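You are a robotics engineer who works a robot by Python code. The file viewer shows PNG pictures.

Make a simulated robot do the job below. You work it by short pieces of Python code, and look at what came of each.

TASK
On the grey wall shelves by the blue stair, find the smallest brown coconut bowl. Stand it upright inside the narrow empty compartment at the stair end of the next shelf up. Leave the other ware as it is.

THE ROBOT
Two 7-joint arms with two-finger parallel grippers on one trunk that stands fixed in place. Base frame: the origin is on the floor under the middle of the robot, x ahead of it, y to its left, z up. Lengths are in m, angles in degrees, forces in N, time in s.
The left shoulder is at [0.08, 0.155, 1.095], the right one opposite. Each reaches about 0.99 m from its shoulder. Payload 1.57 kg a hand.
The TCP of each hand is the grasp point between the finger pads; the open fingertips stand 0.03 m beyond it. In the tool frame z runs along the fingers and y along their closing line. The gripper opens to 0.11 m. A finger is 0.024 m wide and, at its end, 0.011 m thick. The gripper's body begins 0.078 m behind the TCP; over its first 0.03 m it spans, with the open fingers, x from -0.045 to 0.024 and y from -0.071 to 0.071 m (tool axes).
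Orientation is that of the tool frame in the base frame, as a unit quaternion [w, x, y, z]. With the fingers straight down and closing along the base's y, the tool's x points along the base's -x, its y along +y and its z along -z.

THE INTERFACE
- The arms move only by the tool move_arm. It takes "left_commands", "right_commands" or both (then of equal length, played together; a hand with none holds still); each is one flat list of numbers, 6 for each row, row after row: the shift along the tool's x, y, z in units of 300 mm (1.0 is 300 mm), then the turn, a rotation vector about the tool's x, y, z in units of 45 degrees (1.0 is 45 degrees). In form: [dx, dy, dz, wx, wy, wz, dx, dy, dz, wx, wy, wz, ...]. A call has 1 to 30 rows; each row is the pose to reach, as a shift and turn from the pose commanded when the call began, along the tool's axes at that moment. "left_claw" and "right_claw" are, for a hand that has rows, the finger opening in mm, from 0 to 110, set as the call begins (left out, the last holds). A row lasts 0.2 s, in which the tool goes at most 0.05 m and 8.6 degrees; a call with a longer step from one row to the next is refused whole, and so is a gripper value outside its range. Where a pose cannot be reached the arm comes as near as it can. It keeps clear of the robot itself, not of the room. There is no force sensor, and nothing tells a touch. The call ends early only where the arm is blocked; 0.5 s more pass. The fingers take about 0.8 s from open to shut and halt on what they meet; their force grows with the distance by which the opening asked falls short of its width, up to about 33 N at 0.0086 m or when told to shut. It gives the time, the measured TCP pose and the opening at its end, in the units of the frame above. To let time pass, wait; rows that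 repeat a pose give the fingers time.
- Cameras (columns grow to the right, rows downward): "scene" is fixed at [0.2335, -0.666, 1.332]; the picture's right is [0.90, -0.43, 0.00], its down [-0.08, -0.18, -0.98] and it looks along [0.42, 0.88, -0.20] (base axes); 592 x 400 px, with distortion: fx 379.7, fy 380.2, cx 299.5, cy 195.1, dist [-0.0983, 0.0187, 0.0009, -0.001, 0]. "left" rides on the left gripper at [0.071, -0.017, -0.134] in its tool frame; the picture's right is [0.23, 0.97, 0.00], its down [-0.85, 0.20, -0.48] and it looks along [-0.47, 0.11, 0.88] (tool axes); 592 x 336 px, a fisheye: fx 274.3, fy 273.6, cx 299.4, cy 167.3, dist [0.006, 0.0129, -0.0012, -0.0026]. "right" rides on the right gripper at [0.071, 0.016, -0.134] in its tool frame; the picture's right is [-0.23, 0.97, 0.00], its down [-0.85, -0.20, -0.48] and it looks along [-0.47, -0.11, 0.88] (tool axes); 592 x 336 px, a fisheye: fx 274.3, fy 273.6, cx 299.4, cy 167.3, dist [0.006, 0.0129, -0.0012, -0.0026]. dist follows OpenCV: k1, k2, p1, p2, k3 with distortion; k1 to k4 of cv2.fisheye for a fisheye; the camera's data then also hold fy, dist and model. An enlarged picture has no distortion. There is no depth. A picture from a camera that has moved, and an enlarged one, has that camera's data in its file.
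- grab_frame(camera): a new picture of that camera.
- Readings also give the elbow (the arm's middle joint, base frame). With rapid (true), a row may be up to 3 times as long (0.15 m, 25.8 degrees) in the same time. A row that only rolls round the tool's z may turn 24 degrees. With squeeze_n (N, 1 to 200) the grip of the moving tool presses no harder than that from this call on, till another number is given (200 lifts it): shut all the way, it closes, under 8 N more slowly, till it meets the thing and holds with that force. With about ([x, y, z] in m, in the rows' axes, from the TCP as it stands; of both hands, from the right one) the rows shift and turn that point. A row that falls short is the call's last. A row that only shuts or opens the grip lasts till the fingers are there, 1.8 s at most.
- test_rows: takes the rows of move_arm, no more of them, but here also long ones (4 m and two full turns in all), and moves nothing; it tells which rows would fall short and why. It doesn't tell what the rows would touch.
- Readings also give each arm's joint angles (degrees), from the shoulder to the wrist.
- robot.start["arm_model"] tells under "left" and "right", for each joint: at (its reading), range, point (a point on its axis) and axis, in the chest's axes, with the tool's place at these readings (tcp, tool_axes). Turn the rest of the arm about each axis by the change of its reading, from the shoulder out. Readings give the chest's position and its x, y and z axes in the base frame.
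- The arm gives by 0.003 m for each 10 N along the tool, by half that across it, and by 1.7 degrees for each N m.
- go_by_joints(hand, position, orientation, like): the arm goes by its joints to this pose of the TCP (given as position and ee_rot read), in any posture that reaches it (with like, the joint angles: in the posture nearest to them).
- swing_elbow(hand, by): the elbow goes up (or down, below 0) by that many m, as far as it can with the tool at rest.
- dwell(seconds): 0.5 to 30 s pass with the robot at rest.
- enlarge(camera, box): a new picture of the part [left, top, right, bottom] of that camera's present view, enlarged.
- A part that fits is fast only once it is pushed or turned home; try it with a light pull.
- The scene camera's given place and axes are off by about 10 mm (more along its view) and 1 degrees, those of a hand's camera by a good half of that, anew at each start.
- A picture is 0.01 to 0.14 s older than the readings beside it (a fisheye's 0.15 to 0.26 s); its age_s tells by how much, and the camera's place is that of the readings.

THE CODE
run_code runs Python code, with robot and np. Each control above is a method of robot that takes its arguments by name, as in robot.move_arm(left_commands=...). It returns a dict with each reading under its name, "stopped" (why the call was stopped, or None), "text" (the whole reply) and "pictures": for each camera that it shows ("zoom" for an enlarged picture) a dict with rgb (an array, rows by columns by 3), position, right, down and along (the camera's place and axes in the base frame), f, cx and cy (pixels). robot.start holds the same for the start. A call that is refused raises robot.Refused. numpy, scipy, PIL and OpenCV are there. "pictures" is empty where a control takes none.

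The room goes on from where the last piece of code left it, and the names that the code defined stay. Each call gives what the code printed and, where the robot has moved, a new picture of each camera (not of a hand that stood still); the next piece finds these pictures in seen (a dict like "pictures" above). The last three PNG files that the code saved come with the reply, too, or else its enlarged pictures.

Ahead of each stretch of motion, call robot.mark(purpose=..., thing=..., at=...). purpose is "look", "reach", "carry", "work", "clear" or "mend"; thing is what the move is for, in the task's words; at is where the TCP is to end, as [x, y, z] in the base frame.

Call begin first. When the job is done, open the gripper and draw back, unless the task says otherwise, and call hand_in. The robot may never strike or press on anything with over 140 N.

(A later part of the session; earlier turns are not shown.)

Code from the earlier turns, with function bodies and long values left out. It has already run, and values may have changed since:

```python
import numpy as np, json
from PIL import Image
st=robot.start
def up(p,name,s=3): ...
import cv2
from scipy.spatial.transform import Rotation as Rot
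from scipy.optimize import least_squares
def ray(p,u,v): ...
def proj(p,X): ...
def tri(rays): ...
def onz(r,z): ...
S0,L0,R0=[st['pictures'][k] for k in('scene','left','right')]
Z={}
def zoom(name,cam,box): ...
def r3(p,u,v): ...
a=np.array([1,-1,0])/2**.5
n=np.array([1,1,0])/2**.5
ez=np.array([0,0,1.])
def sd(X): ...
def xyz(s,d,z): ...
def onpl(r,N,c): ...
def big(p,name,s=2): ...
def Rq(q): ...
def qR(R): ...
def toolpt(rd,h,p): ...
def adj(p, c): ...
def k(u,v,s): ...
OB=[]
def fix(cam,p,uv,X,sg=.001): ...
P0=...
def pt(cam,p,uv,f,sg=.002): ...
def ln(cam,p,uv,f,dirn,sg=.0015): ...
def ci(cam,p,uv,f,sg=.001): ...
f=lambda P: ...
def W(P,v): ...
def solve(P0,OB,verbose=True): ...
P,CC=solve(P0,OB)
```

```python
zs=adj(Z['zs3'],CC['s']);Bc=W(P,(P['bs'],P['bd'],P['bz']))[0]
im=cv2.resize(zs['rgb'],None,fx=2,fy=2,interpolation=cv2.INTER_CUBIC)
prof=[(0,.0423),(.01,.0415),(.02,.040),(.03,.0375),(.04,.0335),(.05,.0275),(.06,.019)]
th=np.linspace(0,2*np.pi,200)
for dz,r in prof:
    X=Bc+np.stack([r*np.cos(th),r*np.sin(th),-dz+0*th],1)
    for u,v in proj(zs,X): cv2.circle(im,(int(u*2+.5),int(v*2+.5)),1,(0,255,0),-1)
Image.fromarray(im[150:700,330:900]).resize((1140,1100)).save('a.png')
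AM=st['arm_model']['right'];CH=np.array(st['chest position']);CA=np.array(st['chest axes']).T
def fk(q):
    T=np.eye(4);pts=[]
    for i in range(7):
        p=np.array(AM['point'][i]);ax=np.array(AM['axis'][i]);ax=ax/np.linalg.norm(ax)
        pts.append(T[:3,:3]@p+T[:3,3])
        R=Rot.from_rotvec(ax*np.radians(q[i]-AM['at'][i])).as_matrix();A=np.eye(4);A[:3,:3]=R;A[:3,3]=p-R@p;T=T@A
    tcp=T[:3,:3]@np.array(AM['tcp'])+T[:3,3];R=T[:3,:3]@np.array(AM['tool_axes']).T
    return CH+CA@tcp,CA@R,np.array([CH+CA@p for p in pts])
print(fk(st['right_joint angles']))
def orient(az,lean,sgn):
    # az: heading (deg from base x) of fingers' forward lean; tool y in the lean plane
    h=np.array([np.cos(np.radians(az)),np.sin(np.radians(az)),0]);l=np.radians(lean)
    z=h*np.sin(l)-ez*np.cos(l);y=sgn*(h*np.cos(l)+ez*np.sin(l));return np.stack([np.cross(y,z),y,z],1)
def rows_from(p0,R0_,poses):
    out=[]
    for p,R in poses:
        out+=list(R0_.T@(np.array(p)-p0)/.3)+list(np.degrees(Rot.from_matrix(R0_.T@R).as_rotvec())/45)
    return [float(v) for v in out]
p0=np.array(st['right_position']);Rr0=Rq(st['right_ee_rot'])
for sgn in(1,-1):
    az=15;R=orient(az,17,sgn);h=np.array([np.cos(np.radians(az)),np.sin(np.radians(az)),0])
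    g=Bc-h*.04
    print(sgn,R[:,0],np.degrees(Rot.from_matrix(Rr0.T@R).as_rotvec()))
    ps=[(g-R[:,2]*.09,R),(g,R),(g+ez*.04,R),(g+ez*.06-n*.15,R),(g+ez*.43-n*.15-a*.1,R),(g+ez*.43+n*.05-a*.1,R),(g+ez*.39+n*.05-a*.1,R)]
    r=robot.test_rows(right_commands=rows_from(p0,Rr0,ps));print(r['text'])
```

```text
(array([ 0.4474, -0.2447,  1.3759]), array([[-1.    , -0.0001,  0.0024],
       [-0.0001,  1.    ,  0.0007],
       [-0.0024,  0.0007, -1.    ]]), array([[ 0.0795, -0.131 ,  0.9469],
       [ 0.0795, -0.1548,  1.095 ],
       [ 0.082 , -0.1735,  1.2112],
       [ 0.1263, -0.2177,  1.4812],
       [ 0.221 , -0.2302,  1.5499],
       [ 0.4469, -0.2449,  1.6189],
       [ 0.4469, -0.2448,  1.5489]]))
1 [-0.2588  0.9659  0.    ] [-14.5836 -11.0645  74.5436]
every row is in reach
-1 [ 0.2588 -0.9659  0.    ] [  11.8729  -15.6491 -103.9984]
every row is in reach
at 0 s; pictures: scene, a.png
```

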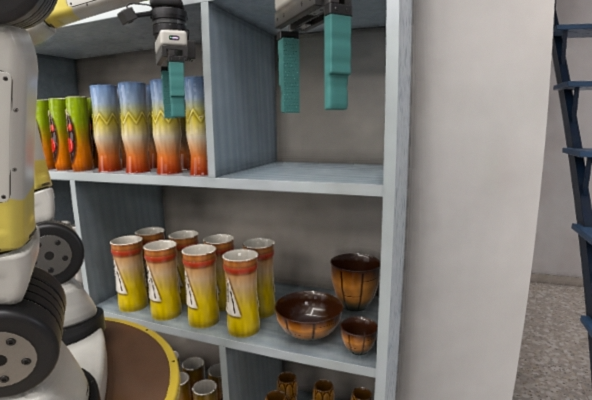

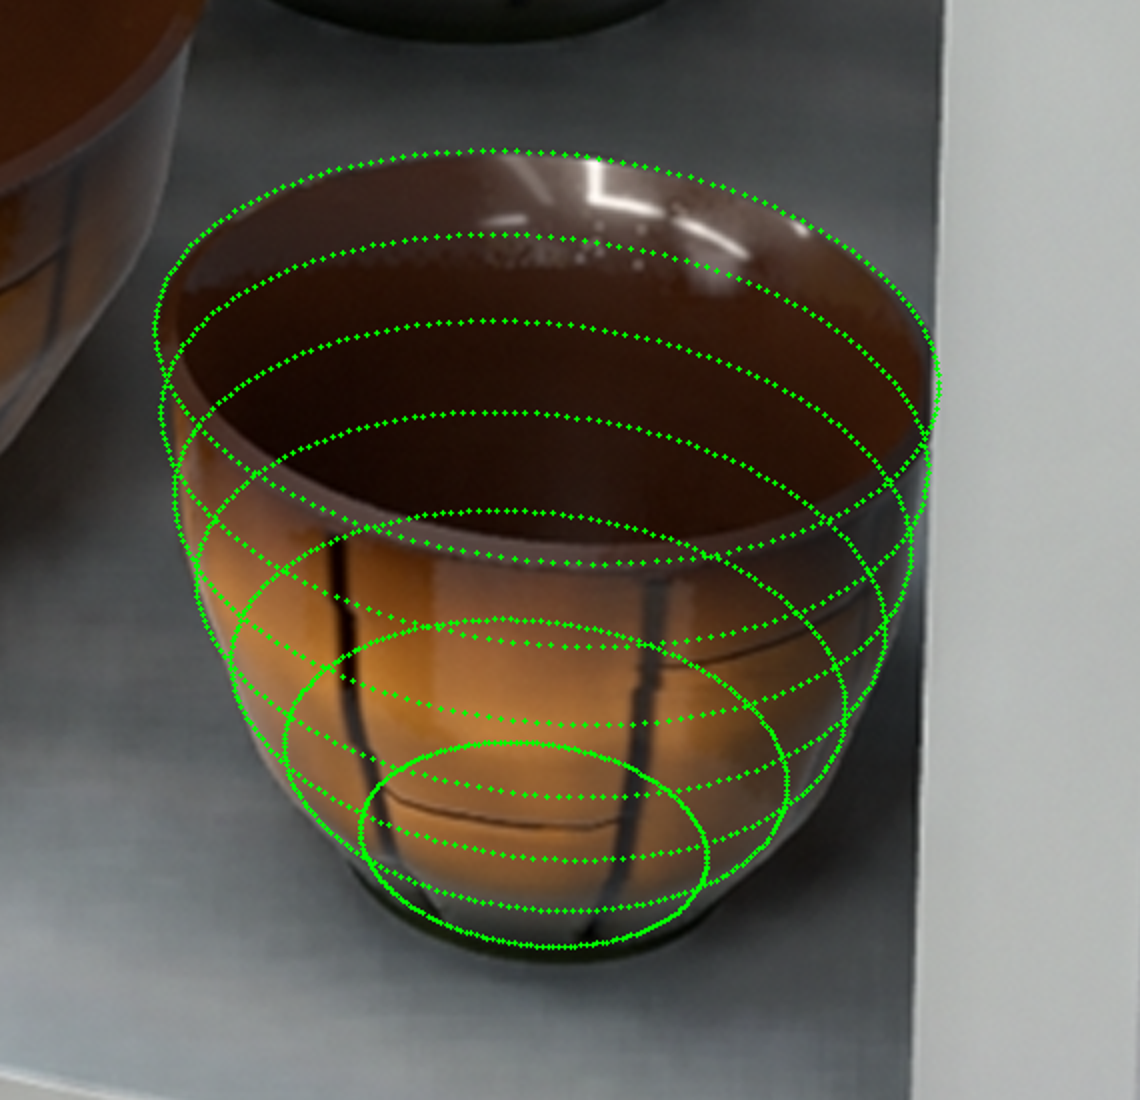

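```python
from scipy.interpolate import CubicSpline, PchipInterpolator
from scipy.spatial.transform import RotationSpline
cmd=[p0.copy(),Rr0.copy()]
def path(way,vmax=.042,wmax=7.0,minrows=3,start=None):
    ps=[start or tuple(cmd)]+way
    Ps=np.array([p for p,R in ps]);R0_=ps[0][1]
    rv=np.array([Rot.from_matrix(R0_.T@R).as_rotvec() for p,R in ps])
    L=np.maximum(np.linalg.norm(np.diff(Ps,axis=0),axis=1)/vmax,np.degrees(np.linalg.norm(np.diff(rv,axis=0),axis=1))/wmax)
    t=np.r_[0,np.cumsum(L)];F=PchipInterpolator(t,np.c_[np.array([sd(p) for p in Ps]),rv]) if len(t)>2 else None
    N=max(minrows,int(np.ceil(t[-1]))+1)
    while True:
        ramp=min(3,N/2);v=np.minimum(1,np.minimum((np.arange(N)+.6)/ramp,(N-np.arange(N)-.4)/ramp));u=np.cumsum(v)/v.sum()*t[-1]
        if F is None: Y=np.c_[np.array([sd(p) for p in Ps]),rv];Y=Y[0]+np.outer(u/t[-1],Y[1]-Y[0])
        else: Y=F(u)
        out=[(xyz(*y[:3]),R0_@Rot.from_rotvec(y[3:]).as_matrix()) for y in Y]
        al=[ps[0]]+out
        if all(np.linalg.norm(b[0]-c[0])<=vmax*1.1 and np.degrees(Rot.from_matrix(b[1].T@c[1]).magnitude())<=wmax*1.1 for b,c in zip(al,al[1:])): return out
        N+=1
def show(poses):
    for p,R in poses:
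        w=sd(p-R[:,2]*.243);e=min(np.hypot(max(.402-w[1],0),max(lo-w[2],w[2]-hi,0)) for lo,hi in[(1.191,1.215),(1.578,1.61)])
        print(sd(p),'lean %.1f'%np.degrees(np.arccos(-R[2,2])),'wrist',w,'to board %.3f'%e)
def go(poses,**kw):
    global last
    r=robot.move_arm(right_commands=rows_from(cmd[0],cmd[1],poses),**kw);last=r
    print(r['text']);
    if r['stopped'] is None: cmd[0],cmd[1]=poses[-1][0].copy(),poses[-1][1].copy()
    print('err',np.array(r['right_position'])-poses[-1][0],np.degrees(Rot.from_matrix(poses[-1][1].T@Rq(r['right_ee_rot'])).as_rotvec()))
    return r
AZ=12
pre=(xyz(.462,.375,.945),orient(AZ,28,1))
pl=path([(xyz(.47,.27,1.08),orient(AZ+20,21,1)),pre]);show(pl)
t=robot.test_rows(right_commands=rows_from(cmd[0],cmd[1],pl));print({q:v for q,v in t.items() if q!='pictures'})
if 'every row is in reach' in t['text']:
    robot.mark(purpose='reach',thing='smallest brown coconut bowl',at=[float(v) for v in pre[0]])
    r1=go(pl,right_claw=44)
```

```text
[0.4917 0.1468 1.3682] lean 0.5 wrist [0.4927 0.145  1.6112] to board 0.257
[0.4902 0.1506 1.3506] lean 2.0 wrist [0.4943 0.1431 1.5935] to board 0.259
[0.4878 0.1582 1.3221] lean 4.5 wrist [0.4954 0.1409 1.5644] to board 0.261
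[0.4852 0.1688 1.2893] lean 7.2 wrist [0.4947 0.1401 1.5304] to board 0.266
[0.4826 0.1812 1.2565] lean 9.7 wrist [0.4919 0.1413 1.496 ] to board 0.273
[0.4801 0.1951 1.2238] lean 12.1 wrist [0.4873 0.1446 1.4614] to board 0.283
[0.4777 0.2105 1.1912] lean 14.4 wrist [0.4809 0.1502 1.4266] to board 0.294
[0.4753 0.2269 1.1586] lean 16.5 wrist [0.4732 0.1579 1.3916] to board 0.301
[0.4731 0.2443 1.126 ] lean 18.5 wrist [0.4644 0.1678 1.3565] to board 0.274
[0.4709 0.2623 1.0935] lean 20.3 wrist [0.4546 0.1796 1.3215] to board 0.247
[0.4688 0.2815 1.0611] lean 22.0 wrist [0.4442 0.194  1.2864] to board 0.220
[0.4668 0.3043 1.0288] lean 23.7 wrist [0.4326 0.2129 1.2513] to board 0.193
[0.4649 0.3301 0.9965] lean 25.4 wrist [0.4203 0.2361 1.2161] to board 0.166
[0.4633 0.3541 0.9686] lean 26.8 wrist [0.4092 0.2587 1.1855] to board 0.143
[0.4623 0.3693 0.9514] lean 27.7 wrist [0.4024 0.2736 1.1666] to board 0.131
[0.462 0.375 0.945] lean 28.0 wrist [0.3999 0.2793 1.1596] to board 0.127
{'stopped': None, 'text': 'every row is in reach', 'every row is in reach': ''}
t: 4.2
left_position: [0.3348, 0.1198, 1.375]
left_ee_rot: [-0.001, 0.0, 1.0, 0.0]
left_gripper_width: 0.11
left_joint angles: [8.9, -14.8, 23.9, 89.2, -3.1, 106.6, 13.4]
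left_elbow: [0.019, 0.1936, 1.4818]
right_position: [0.591, -0.0596, 0.9455]
right_ee_rot: [0.151, 0.611, 0.753, 0.19]
right_gripper_width: 0.0444
right_joint angles: [-26.3, 26.1, -17.6, 125.6, -5.4, 3.0, 93.3]
right_elbow: [0.2703, -0.1275, 1.441]
right joints allow a turn about the tool's z of: [160.0, -340.0]
chest position: [0.082, 0.0003, 1.0947]
chest axes: [[1.0, 0.0001, -0.0023], [-0.0001, 1.0, -0.0002], [0.0023, 0.0002, 1.0]]
err [-0.0008  0.0019  0.0005] [-0.1013  0.2206  0.1682]
at 4 s; pictures: scene, right
```

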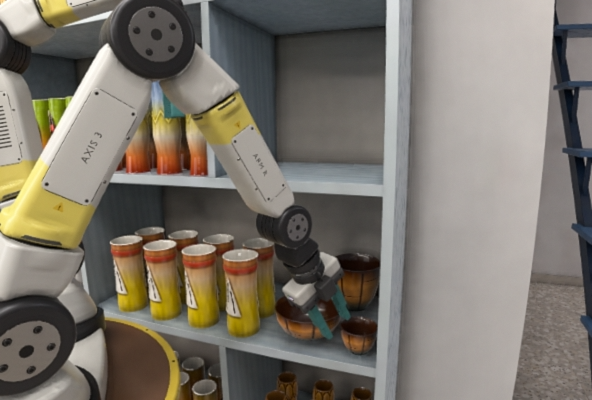

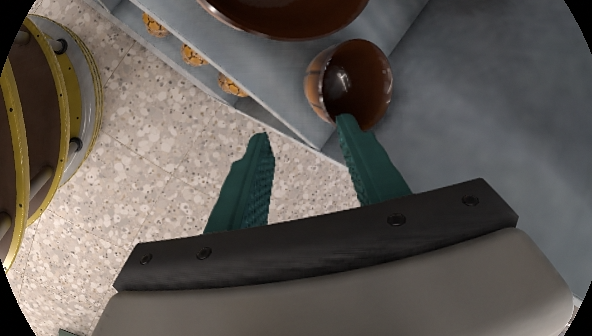

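```python
S1,R1=seen['scene'],seen['right']
zoom('s5','scene',[270,265,400,365]);zoom('r5','right',[285,25,415,175]);zoom('s6','scene',[215,150,395,330])
big(Z['s5'],'a.png',2);big(Z['r5'],'b.png',2);big(Z['s6'],'c.png',2)
```

```text
s5 {'position': array([ 0.2335, -0.666 ,  1.332 ]), 'right': array([ 0.9017, -0.4323,  0.    ]), 'down': array([-0.0845, -0.1764, -0.9807]), 'along': array([ 0.4239,  0.8843, -0.1956]), 'f': 1456.3, 'cx': 155.2, 'cy': -268.8, 'age_s': 0.084, 'rgb': (399, 592, 3)}
r5 {'position': array([ 0.5303, -0.0016,  1.0726]), 'right': array([ 0.8894, -0.0452,  0.4549]), 'down': array([-0.2142, -0.9203,  0.3273]), 'along': array([ 0.4039, -0.3885, -0.8282]), 'f': 924.2, 'cx': 94.0, 'cy': 564.2, 'age_s': 0.219, 'rgb': (592, 592, 3)}
s6 {'position': array([ 0.2335, -0.666 ,  1.332 ]), 'right': array([ 0.9017, -0.4323,  0.    ]), 'down': array([-0.0845, -0.1764, -0.9807]), 'along': array([ 0.4239,  0.8843, -0.1956]), 'f': 829.4, 'cx': 283.2, 'cy': 99.2, 'age_s': 0.084, 'rgb': (399, 592, 3)}
at 4 s; pictures: a.png, b.png, c.png
```

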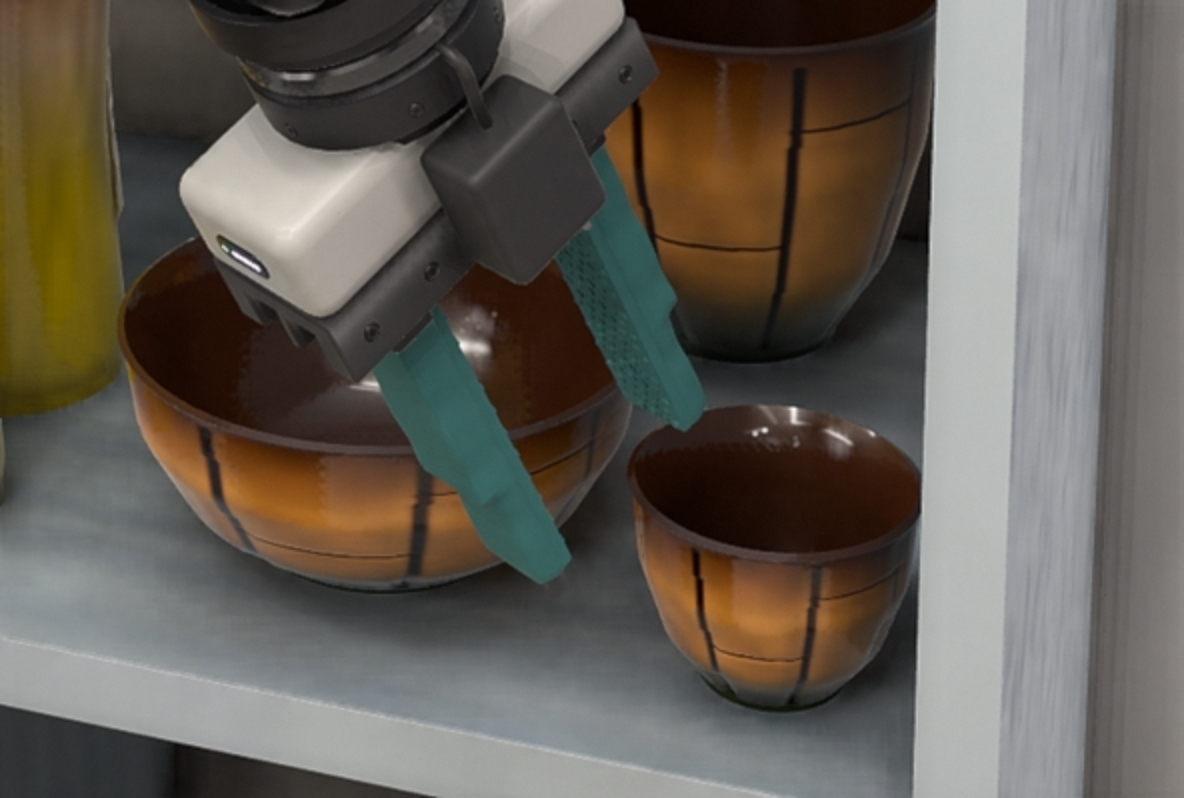

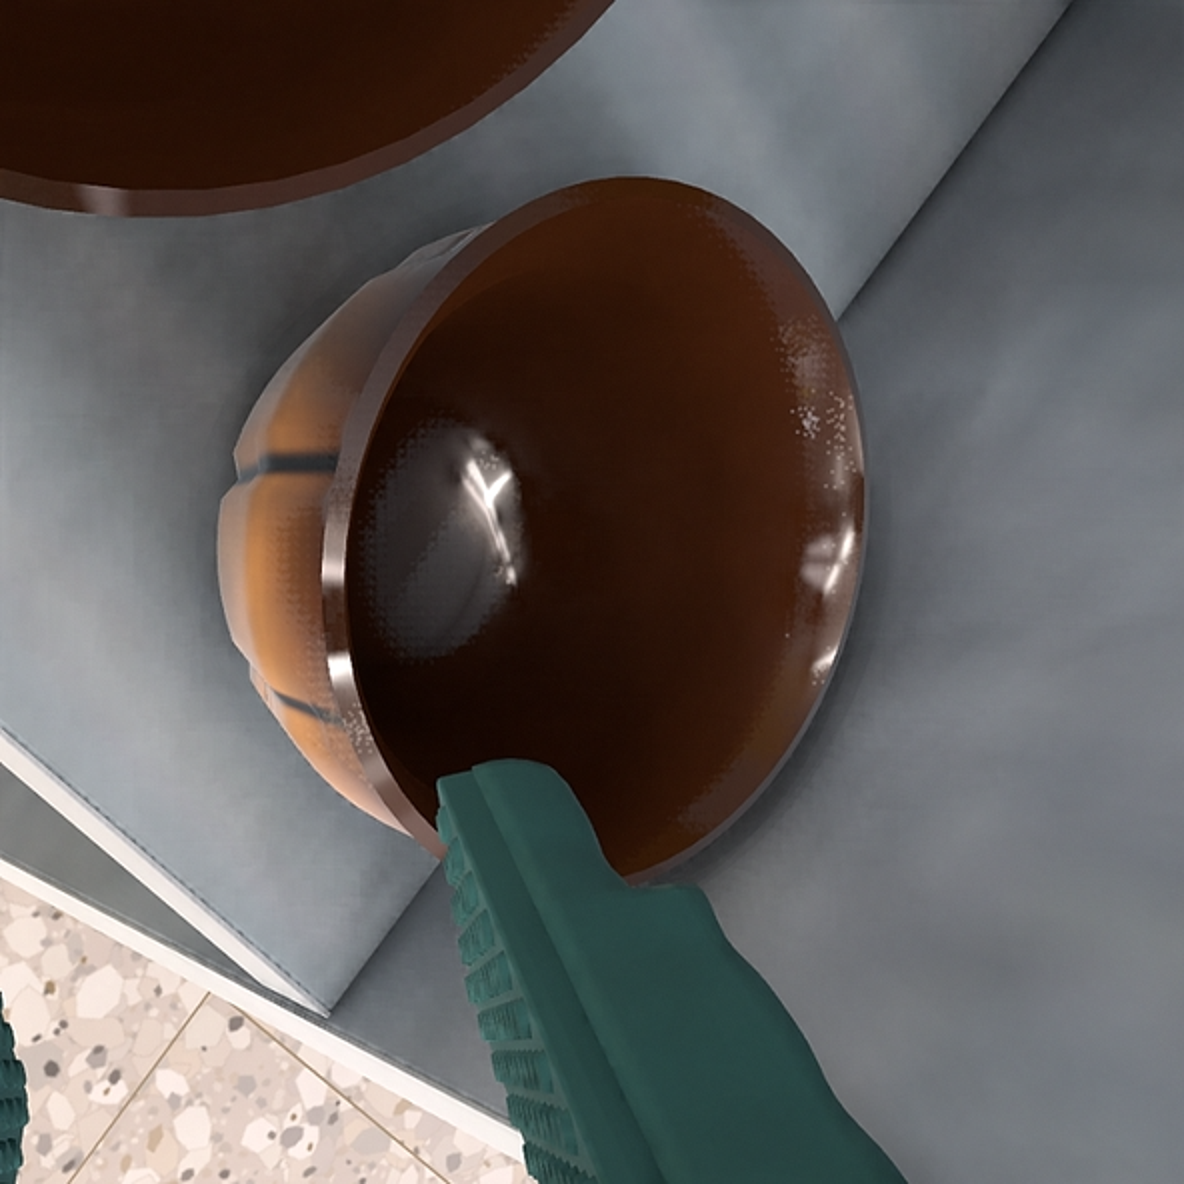

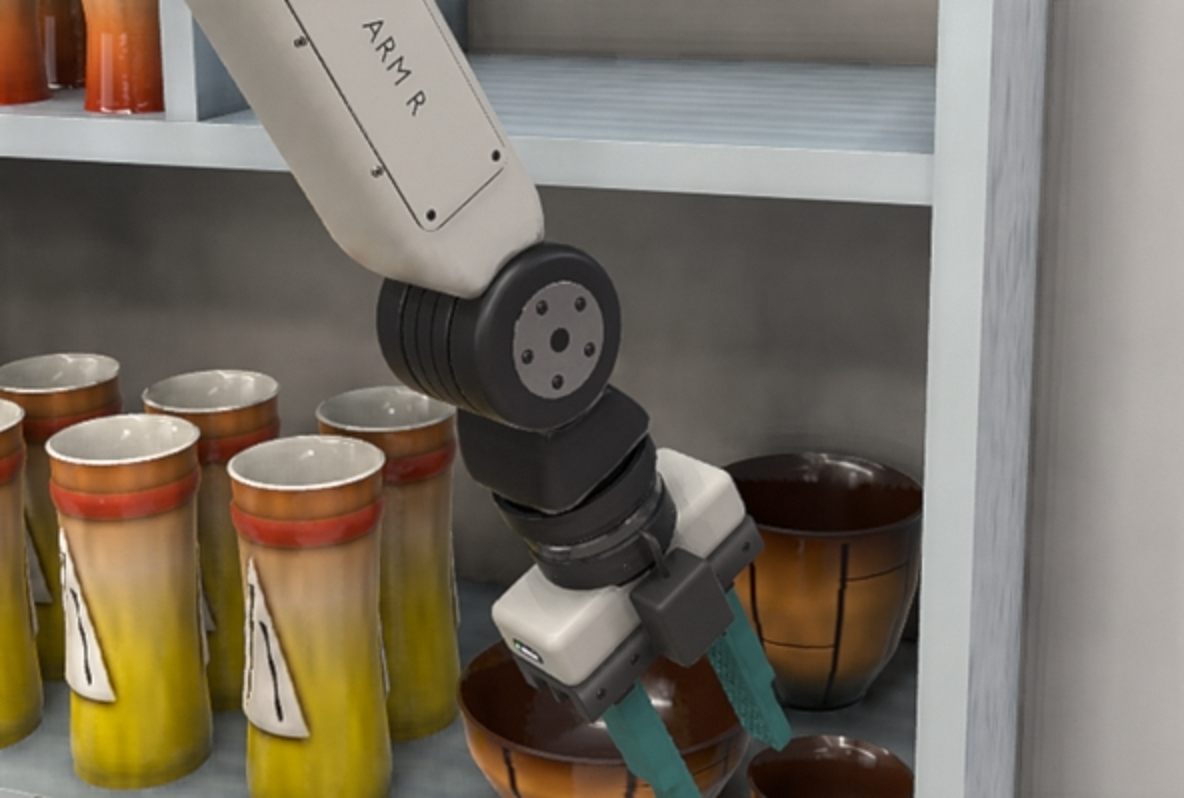

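```python
f=lambda P:(P['bs'],P['bd'],P['bz'],P['br'])
for uv in [(630,177),(540,198),(470,245),(400,335),(345,440),(322,580),(335,710),(385,805),(430,848),(690,858),(780,770),(845,650),(868,500),(850,350),(790,245),(710,191)]: ci('r',Z['r5'],k(*uv,2),f,.0015)
f=lambda P:(P['Bs'],P['Bd'],P['Bz'],P['Br'])
for uv in [(0,200),(150,217),(300,198),(450,139),(612,3)]: ci('r',Z['r5'],k(*uv,2),f,.003)
f=lambda P:(P['sR'],P['d'],P['z1'])
pt('r',Z['r5'],k(330,1009,2),f,.003);ln('r',Z['r5'],k(1072,0,2),f,1,.002);ln('r',Z['r5'],k(838,320,2),f,1,.002);ln('r',Z['r5'],k(0,727,2),f,0,.002)
w=r1['right_gripper_width']/2
fix('r',Z['r5'],k(439,778,2),toolpt(r1,'right',[.012,w,.03]),.005)
fix('s',Z['s5'],k(571,560,2),toolpt(r1,'right',[-.012,-w,.03]),.002)
fix('s',Z['s5'],k(684,430,2),toolpt(r1,'right',[-.012,w,.03]),.002)
P,CC=solve(P,OB)
Bc=W(P,(P['bs'],P['bd'],P['bz']))[0];print('bowl',Bc,sd(Bc))
for v in [(P['sR'],P['d'],P['z1']),(P['sR'],P['d'],P['z2']-P['th']),(P['sD'],P['d'],P['z2'])]: print(sd(W(P,v)[0]))
def ik(p,R,q):
    q=np.array(q,float)
    for it in range(30):
        p_,R_,_=fk(q);e=np.r_[p-p_,Rot.from_matrix(R@R_.T).as_rotvec()*.3]
        if np.linalg.norm(e)<1e-5:break
        J=np.zeros((6,7))
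        for i in range(7):
            dq=q.copy();dq[i]+=.01;p2,R2,_=fk(dq);J[:,i]=np.r_[p2-p_,Rot.from_matrix(R2@R_.T).as_rotvec()*.3]/.01
        q+=np.linalg.pinv(J,1e-4)@e
    return q
print(fk(r1['right_joint angles'])[0],r1['right_position'])
def armpts(q):
    p,R,J=fk(q);w_=J[5];u=J[4]-w_;u/=np.linalg.norm(u)
    T=np.eye(3)
    for i in range(5):
        ax=np.array(AM['axis'][i]);T=T@Rot.from_rotvec(ax/np.linalg.norm(ax)*np.radians(q[i]-AM['at'][i])).as_matrix()
    y=CA@T@np.array(AM['axis'][5]);x=np.cross(y,u)
    fore=[w_+u*t+x*i*.04+y*j*.04 for t in np.arange(.04,.3,.005) for i in(-1,1) for j in(-1,1)]
    drum=[w_+y*j*.05+.038*(x*np.cos(t)+u*np.sin(t)) for t in np.arange(0,6.28,.2) for j in(-1,1)]
    return np.array(fore),np.array(drum)
f_,d_=armpts(r1['right_joint angles'])
zs=adj(Z['s6'],CC['s']);im=cv2.resize(zs['rgb'],None,fx=2,fy=2)
off=np.array(r1['right_position'])-fk(r1['right_joint angles'])[0]
for u,v in proj(zs,np.r_[f_,d_]+off): cv2.circle(im,(int(u*2+.5),int(v*2+.5)),2,(255,0,0),-1)
Image.fromarray(im).save('a.png')
```

```text
[[ 0.0017  0.0005 -0.0003  0.0064 -0.004   0.0094]
 [ 0.0018  0.0017 -0.0013  0.0012 -0.0116 -0.0004]
 [-0.0047  0.0021  0.0007 -0.001   0.0088  0.0059]]
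{'yaw': (0.0024, 0.003), 'd': (0.4019, 0.0014), 'sR': (0.5527, 0.0017), 'sD': (0.1908, 0.0014), 'z1': (0.8261, 0.0017), 'z2': (1.2154, 0.001), 'th': (0.0235, 0.0011), 'bs': (0.5044, 0.0016), 'bd': (0.4589, 0.0016), 'bz': (0.8853, 0.0013), 'br': (0.0422, 0.0002), 'Bs': (0.3731, 0.0016), 'Bd': (0.4993, 0.0018), 'Bz': (0.8952, 0.0015), 'Br': (0.0829, 0.0007), 'ms': (0.2136, 0.0019), 'md': (0.4574, 0.0023), 'mz': (1.0191, 0.0023), 'sM': (-0.2422, 0.0047), 'br0': (0.0224, 0.0021)}
[2.9, 1.2, 0.6, 1.2, 0.2, 0.5, 0.9, 1.8, 0.4, 1.2, 1.0, 2.0, 0.9, 0.9, 0.6, 0.6, 2.4, 0.5, 0.4, 0.3, 0.1, 0.6, 2.1, 0.4, 0.0, 0.3, 0.1, 5.1, 0.6, 0.9, 0.0, 0.2, 0.4, 1.3, 1.5, 1.2, 0.6, 0.5, 0.2, 0.2, 0.0, 0.1, 0.5, 0.3, 0.2, 0.4, 0.5, 0.3, 0.2, 0.5, 0.6, 0.1, 0.1, 0.8, 1.4, 0.1, 0.7, 0.3, 0.4, 0.2, 0.9, 0.3, 0.4, 0.6, 0.0, 0.0, 0.4, 0.4, 0.0, 0.3, 0.3, 0.5, 0.1, 0.3, 0.2, 0.1, 0.3, 0.2, 0.0, 0.3, 1.8, 0.3, 0.3, 1.7, 0.2, 1.2, 0.1, 0.2, 0.6, 0.8, 0.4, 0.7, 0.0, 0.4, 0.1, 0.2, 0.0, 0.3, 0.6, 0.1, 0.2, 0.2, 2.6, 0.5, 1.2]
bowl [ 0.6812 -0.0305  0.8853] [0.5033 0.4601 0.8853]
[0.5517 0.4032 0.8261]
[0.5517 0.4032 1.1918]
[0.1899 0.4023 1.2154]
[ 0.5882 -0.0599  0.9469] [0.591, -0.0596, 0.9455]
at 4 s; pictures: a.png
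```

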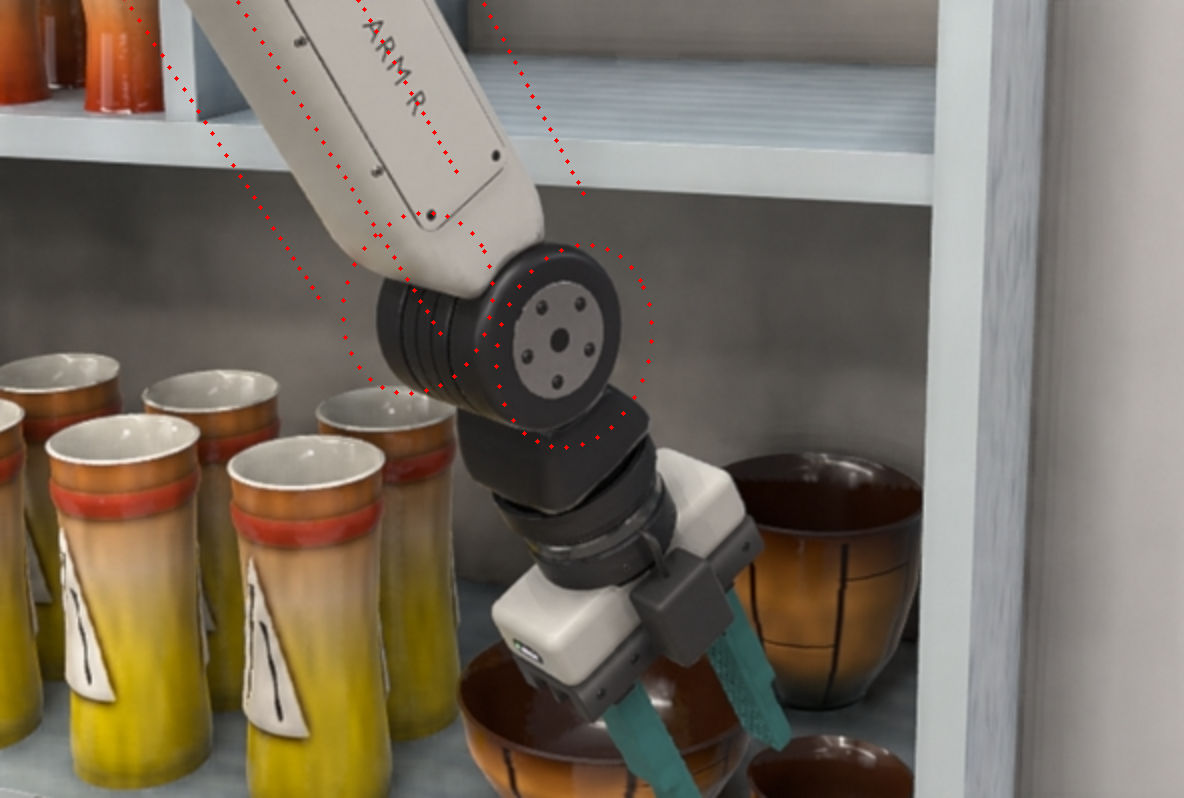

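```python
BOX=[((-.6,.552),(.402,.76),(1.191,1.216)),((-.6,.552),(.402,.76),(.80,.826)),((-.6,.58),(.402,.76),(1.577,1.61)),((.551,.578),(.402,.76),(0,2)),((.17,.191),(.402,.76),(1.2,1.6))]
def bdist(X):
    Y=np.c_[X@a,X@n,X[:,2]];o=[]
    for b in BOX:
        b=np.array(b);o.append(np.linalg.norm(np.maximum(0,np.maximum(b[:,0]-Y,Y-b[:,1])),axis=1).min())
    return np.array(o)
def grid(xs,ys,zs,N=6): return np.array([[x,y,z] for x in np.linspace(*xs,N) for y in np.linspace(*ys,N) for z in np.linspace(*zs,N)])
HAND=np.r_[grid((-.025,.025),(-.071,.071),(-.14,-.078)),grid((-.046,0),(-.022,.022),(-.12,-.078)),grid((.05,.095),(-.005,.04),(-.165,-.12)),grid((-.036,.036),(-.036,.036),(-.22,-.14))]
def fing(w):
    return np.r_[[[x,s_*(w/2+y),z] for s_ in(-1,1) for x in(-.012,0,.012) for z in np.arange(-.07,.0301,.004) for y in(0,.011 if z>0 else .018)]]
pd_,pr_=np.array([0,.01,.02,.03,.04,.05,.059]),np.array([.0422,.041,.0395,.038,.035,.029,.022])
dd=np.linspace(0,.059,40);WALL=np.r_[np.c_[np.interp(dd,pd_,pr_)-.0015,-dd],np.c_[np.linspace(0,.022,10),np.full(10,-.056)]]
def wdist(X,C):
    Y=np.c_[np.hypot(*(X-C)[:,:2].T),(X-C)[:,2]];return np.linalg.norm(Y[:,None]-WALL[None],axis=2).min()-.0015
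def check(poses,q,w,C=None,held=None):
    for p,R in poses:
        q=ik(p-off,R,q);f_,d_=armpts(q)
        s='%s lean %.0f fore %.3f drum %.3f hand %.3f'%(sd(p),np.degrees(np.arccos(-R[2,2])),bdist(f_+off).min(),bdist(d_+off).min(),bdist(p+np.r_[HAND,fing(w)]@R.T).min())
        if C is not None: s+=' bowl %.4f'%wdist(p+fing(w)@R.T,C)
        if held is not None: s+=' held %s'%bdist(p+held@R.T).round(3)
        print(s,q.round(0))
    return q
AZ=24;h=np.array([np.cos(np.radians(AZ)),np.sin(np.radians(AZ)),0])
G=(Bc-h*.039-ez*.009,orient(AZ,14.5,1))
Rw=orient(AZ-2,22,1)
pl=path([(G[0]-Rw[:,2]*.042,Rw),G],vmax=.016,wmax=3)
q=check(pl,r1['right_joint angles'],.044,Bc)
print(robot.test_rows(right_commands=rows_from(cmd[0],cmd[1],pl))['text'])
```

```text
[0.4635 0.3772 0.9442] lean 28 fore 0.088 drum 0.068 hand 0.054 bowl 0.0445 [-25.  26. -16. 125.  -6.   3.  93.]
[0.4674 0.383  0.9416] lean 27 fore 0.084 drum 0.063 hand 0.049 bowl 0.0396 [-21.  27. -13. 123.  -7.   5.  91.]
[0.4731 0.3917 0.9356] lean 26 fore 0.076 drum 0.055 hand 0.042 bowl 0.0315 [-17.  29.  -8. 120.  -8.   7.  88.]
[0.4786 0.4007 0.9266] lean 24 fore 0.064 drum 0.045 hand 0.036 bowl 0.0222 [-13.  31.  -5. 117.  -8.  10.  86.]
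[0.4828 0.4085 0.9163] lean 22 fore 0.051 drum 0.037 hand 0.031 bowl 0.0162 [-12.  33.  -3. 114.  -9.  13.  84.]
[0.486  0.4151 0.9036] lean 20 fore 0.036 drum 0.033 hand 0.026 bowl 0.0162 [-11.  36.  -3. 111.  -9.  16.  83.]
[0.4881 0.4201 0.8896] lean 17 fore 0.025 drum 0.034 hand 0.021 bowl 0.0164 [-11.  39.  -3. 107.  -9.  19.  83.]
[0.4891 0.4228 0.88  ] lean 15 fore 0.022 drum 0.036 hand 0.016 bowl 0.0166 [-11.  40.  -3. 105.  -9.  21.  83.]
[0.4893 0.4237 0.8763] lean 14 fore 0.020 drum 0.033 hand 0.013 bowl 0.0167 [-12.  41.  -3. 105.  -9.  22.  83.]
every row is in reach
at 4 s; pictures: scene
```

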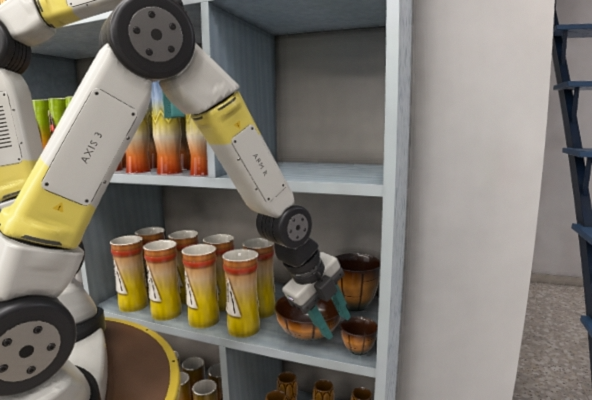

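```python
robot.mark(purpose='reach',thing='smallest brown coconut bowl',at=[float(v) for v in G[0]])
r2=go(pl)
zoom('s7','scene',[300,275,400,365]);zoom('r7','right',[215,60,385,220])
big(Z['s7'],'a.png',2);big(Z['r7'],'b.png',2)
```

```text
t: 6.4
left_position: [0.3347, 0.1198, 1.375]
left_ee_rot: [-0.001, 0.0, 1.0, 0.0]
left_gripper_width: 0.11
left_joint angles: [8.9, -14.9, 23.9, 89.2, -3.1, 106.6, 13.3]
left_elbow: [0.0171, 0.1878, 1.483]
right_position: [0.644, -0.0451, 0.8765]
right_ee_rot: [0.069, 0.539, 0.832, 0.109]
right_gripper_width: 0.0444
right_joint angles: [-12.0, 40.8, -3.2, 105.4, -8.1, 21.1, 81.9]
right_elbow: [0.3594, -0.1425, 1.3734]
right joints allow a turn about the tool's z of: [130.0, -300.0]
chest position: [0.0826, 0.0013, 1.0945]
chest axes: [[1.0, 0.0, -0.0027], [0.0, 1.0, -0.0002], [0.0027, 0.0002, 1.0]]
err [-0.0016  0.0013  0.0002] [-0.3277  0.1861 -0.103 ]
s7 {'position': array([ 0.2335, -0.666 ,  1.332 ]), 'right': array([ 0.9017, -0.4323,  0.    ]), 'down': array([-0.0845, -0.1764, -0.9807]), 'along': array([ 0.4239,  0.8843, -0.1956]), 'f': 1610.9, 'cx': 75.6, 'cy': -339.8, 'age_s': 0.09, 'rgb': (399, 592, 3)}
r7 {'position': array([0.5977, 0.0112, 1.0101]), 'right': array([0.9526, 0.176 , 0.2478]), 'down': array([ 0.0618, -0.9103,  0.4092]), 'along': array([ 0.2976, -0.3745, -0.8781]), 'f': 876.4, 'cx': 293.6, 'cy': 394.9, 'age_s': 0.225, 'rgb': (592, 592, 3)}
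at 6 s; pictures: scene, right, r7.png, a.png, b.png
```

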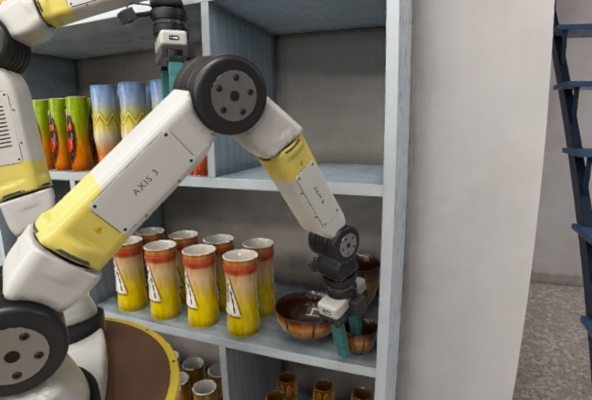

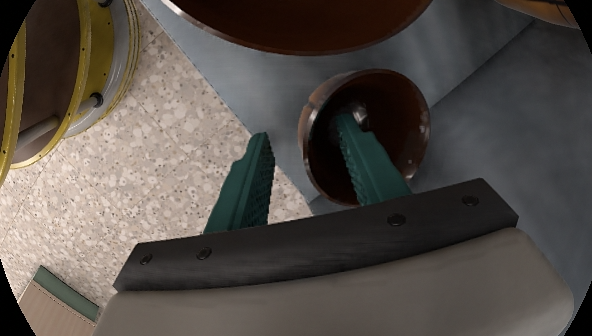

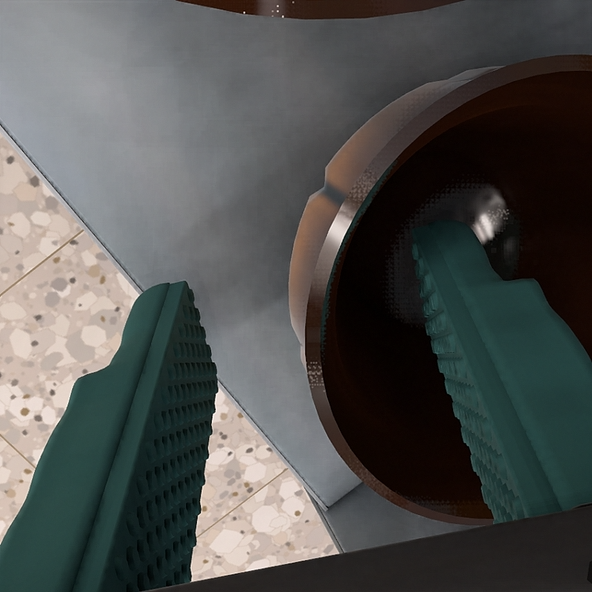

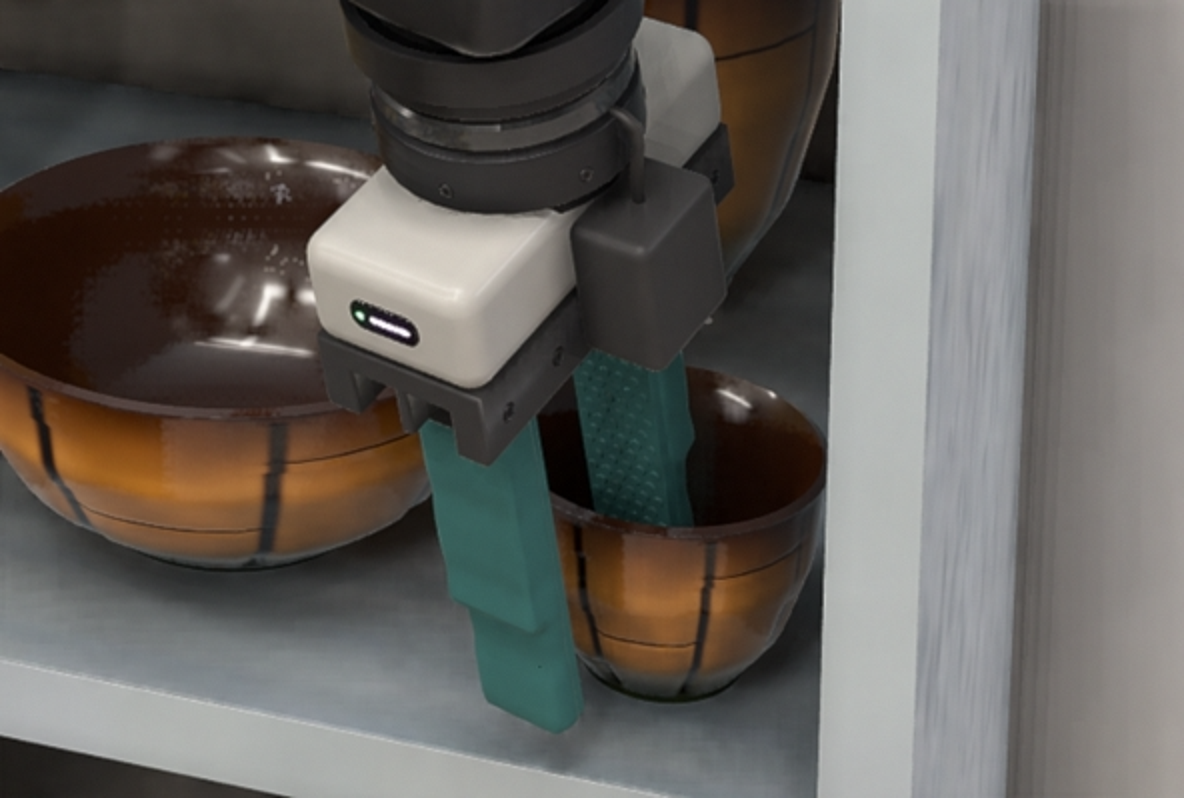

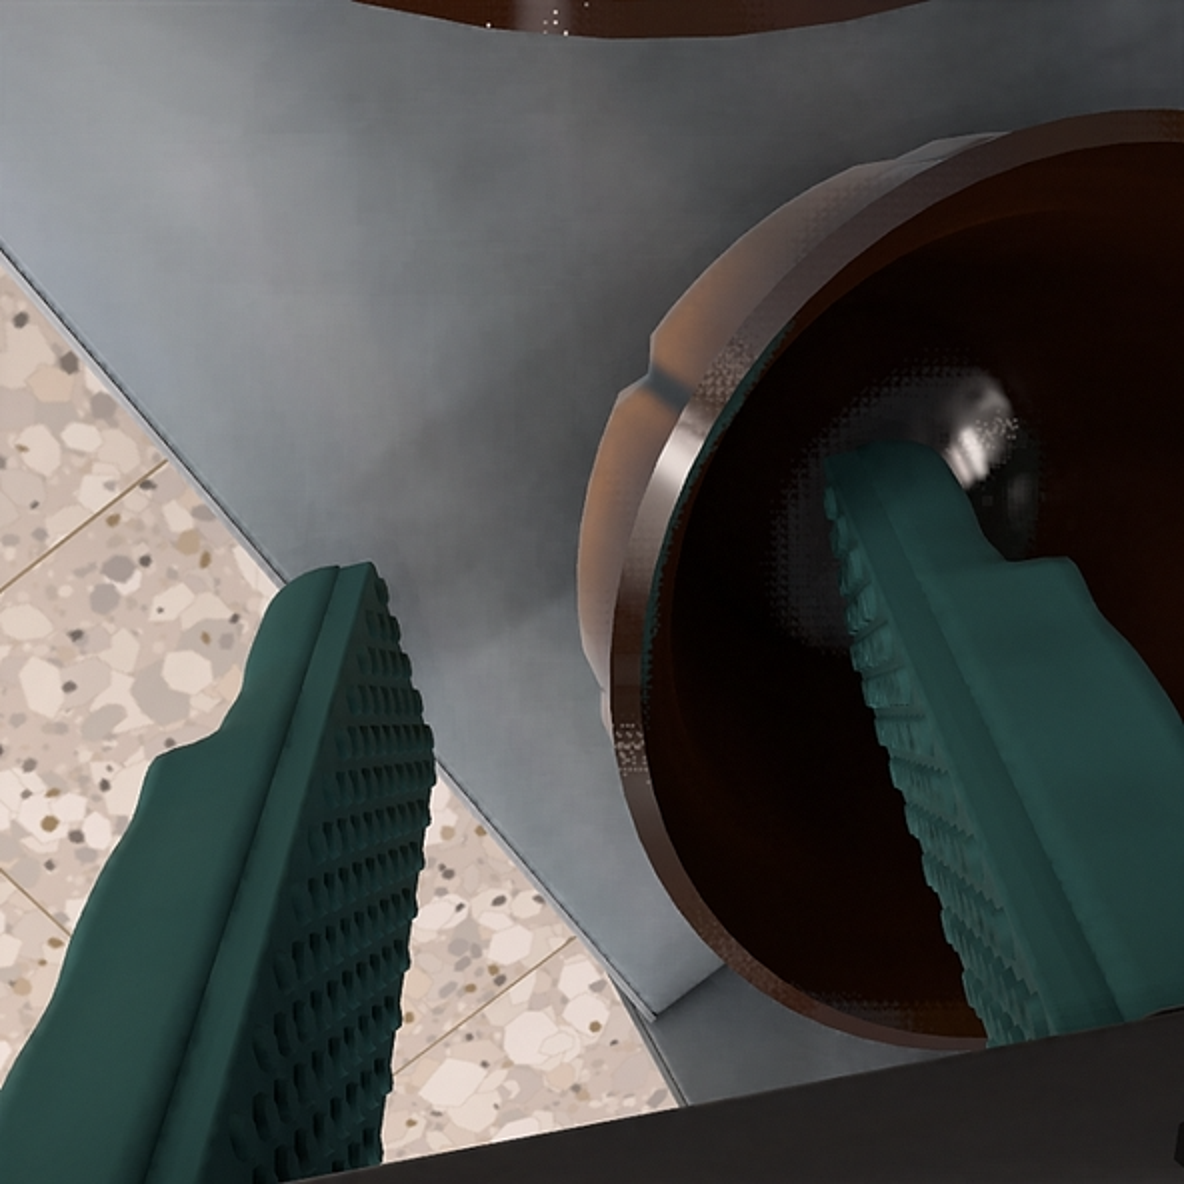

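```python
zoom('r7b','right',[285,55,445,215])
r3_=go([tuple(cmd)],right_claw=0,squeeze_n=18)
zoom('s8','scene',[300,275,400,365]);zoom('r8','right',[285,55,445,215])
big(Z['r7b'],'c.png',2);big(Z['s8'],'a.png',2);big(Z['r8'],'b.png',2)
```

```text
r7b {'position': array([0.5977, 0.0112, 1.0101]), 'right': array([0.9526, 0.176 , 0.2478]), 'down': array([ 0.0618, -0.9103,  0.4092]), 'along': array([ 0.2976, -0.3745, -0.8781]), 'f': 871.5, 'cx': 48.1, 'cy': 421.2, 'age_s': 0.225, 'rgb': (592, 592, 3)}
t: 8.2
left_position: [0.3348, 0.1198, 1.375]
left_ee_rot: [-0.001, 0.0, 1.0, 0.0]
left_gripper_width: 0.11
left_joint angles: [8.9, -14.8, 23.9, 89.2, -3.1, 106.6, 13.3]
left_elbow: [0.0171, 0.1878, 1.483]
right_position: [0.6434, -0.0448, 0.8788]
right_ee_rot: [0.07, 0.539, 0.832, 0.109]
right_gripper_width: 0.0174
right_joint angles: [-12.1, 40.8, -3.3, 105.3, -8.1, 21.2, 81.9]
right_elbow: [0.3572, -0.1419, 1.3723]
right joints allow a turn about the tool's z of: [130.0, -300.0]
chest position: [0.0825, 0.0014, 1.0945]
chest axes: [[1.0, 0.0, -0.0026], [0.0, 1.0, -0.0002], [0.0026, 0.0002, 1.0]]
err [-0.0022  0.0016  0.0025] [-0.3896  0.0908 -0.1151]
s8 {'position': array([ 0.2335, -0.666 ,  1.332 ]), 'right': array([ 0.9017, -0.4323,  0.    ]), 'down': array([-0.0845, -0.1764, -0.9807]), 'along': array([ 0.4239,  0.8843, -0.1956]), 'f': 1610.9, 'cx': 75.6, 'cy': -339.8, 'age_s': 0.087, 'rgb': (399, 592, 3)}
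r8 {'position': array([0.5986, 0.0114, 1.0104]), 'right': array([0.9523, 0.1763, 0.2491]), 'down': array([ 0.0613, -0.9101,  0.4097]), 'along': array([ 0.299 , -0.3749, -0.8776]), 'f': 871.5, 'cx': 48.1, 'cy': 421.2, 'age_s': 0.221, 'rgb': (592, 592, 3)}
at 8 s; pictures: scene, right, c.png, a.png, b.png
```

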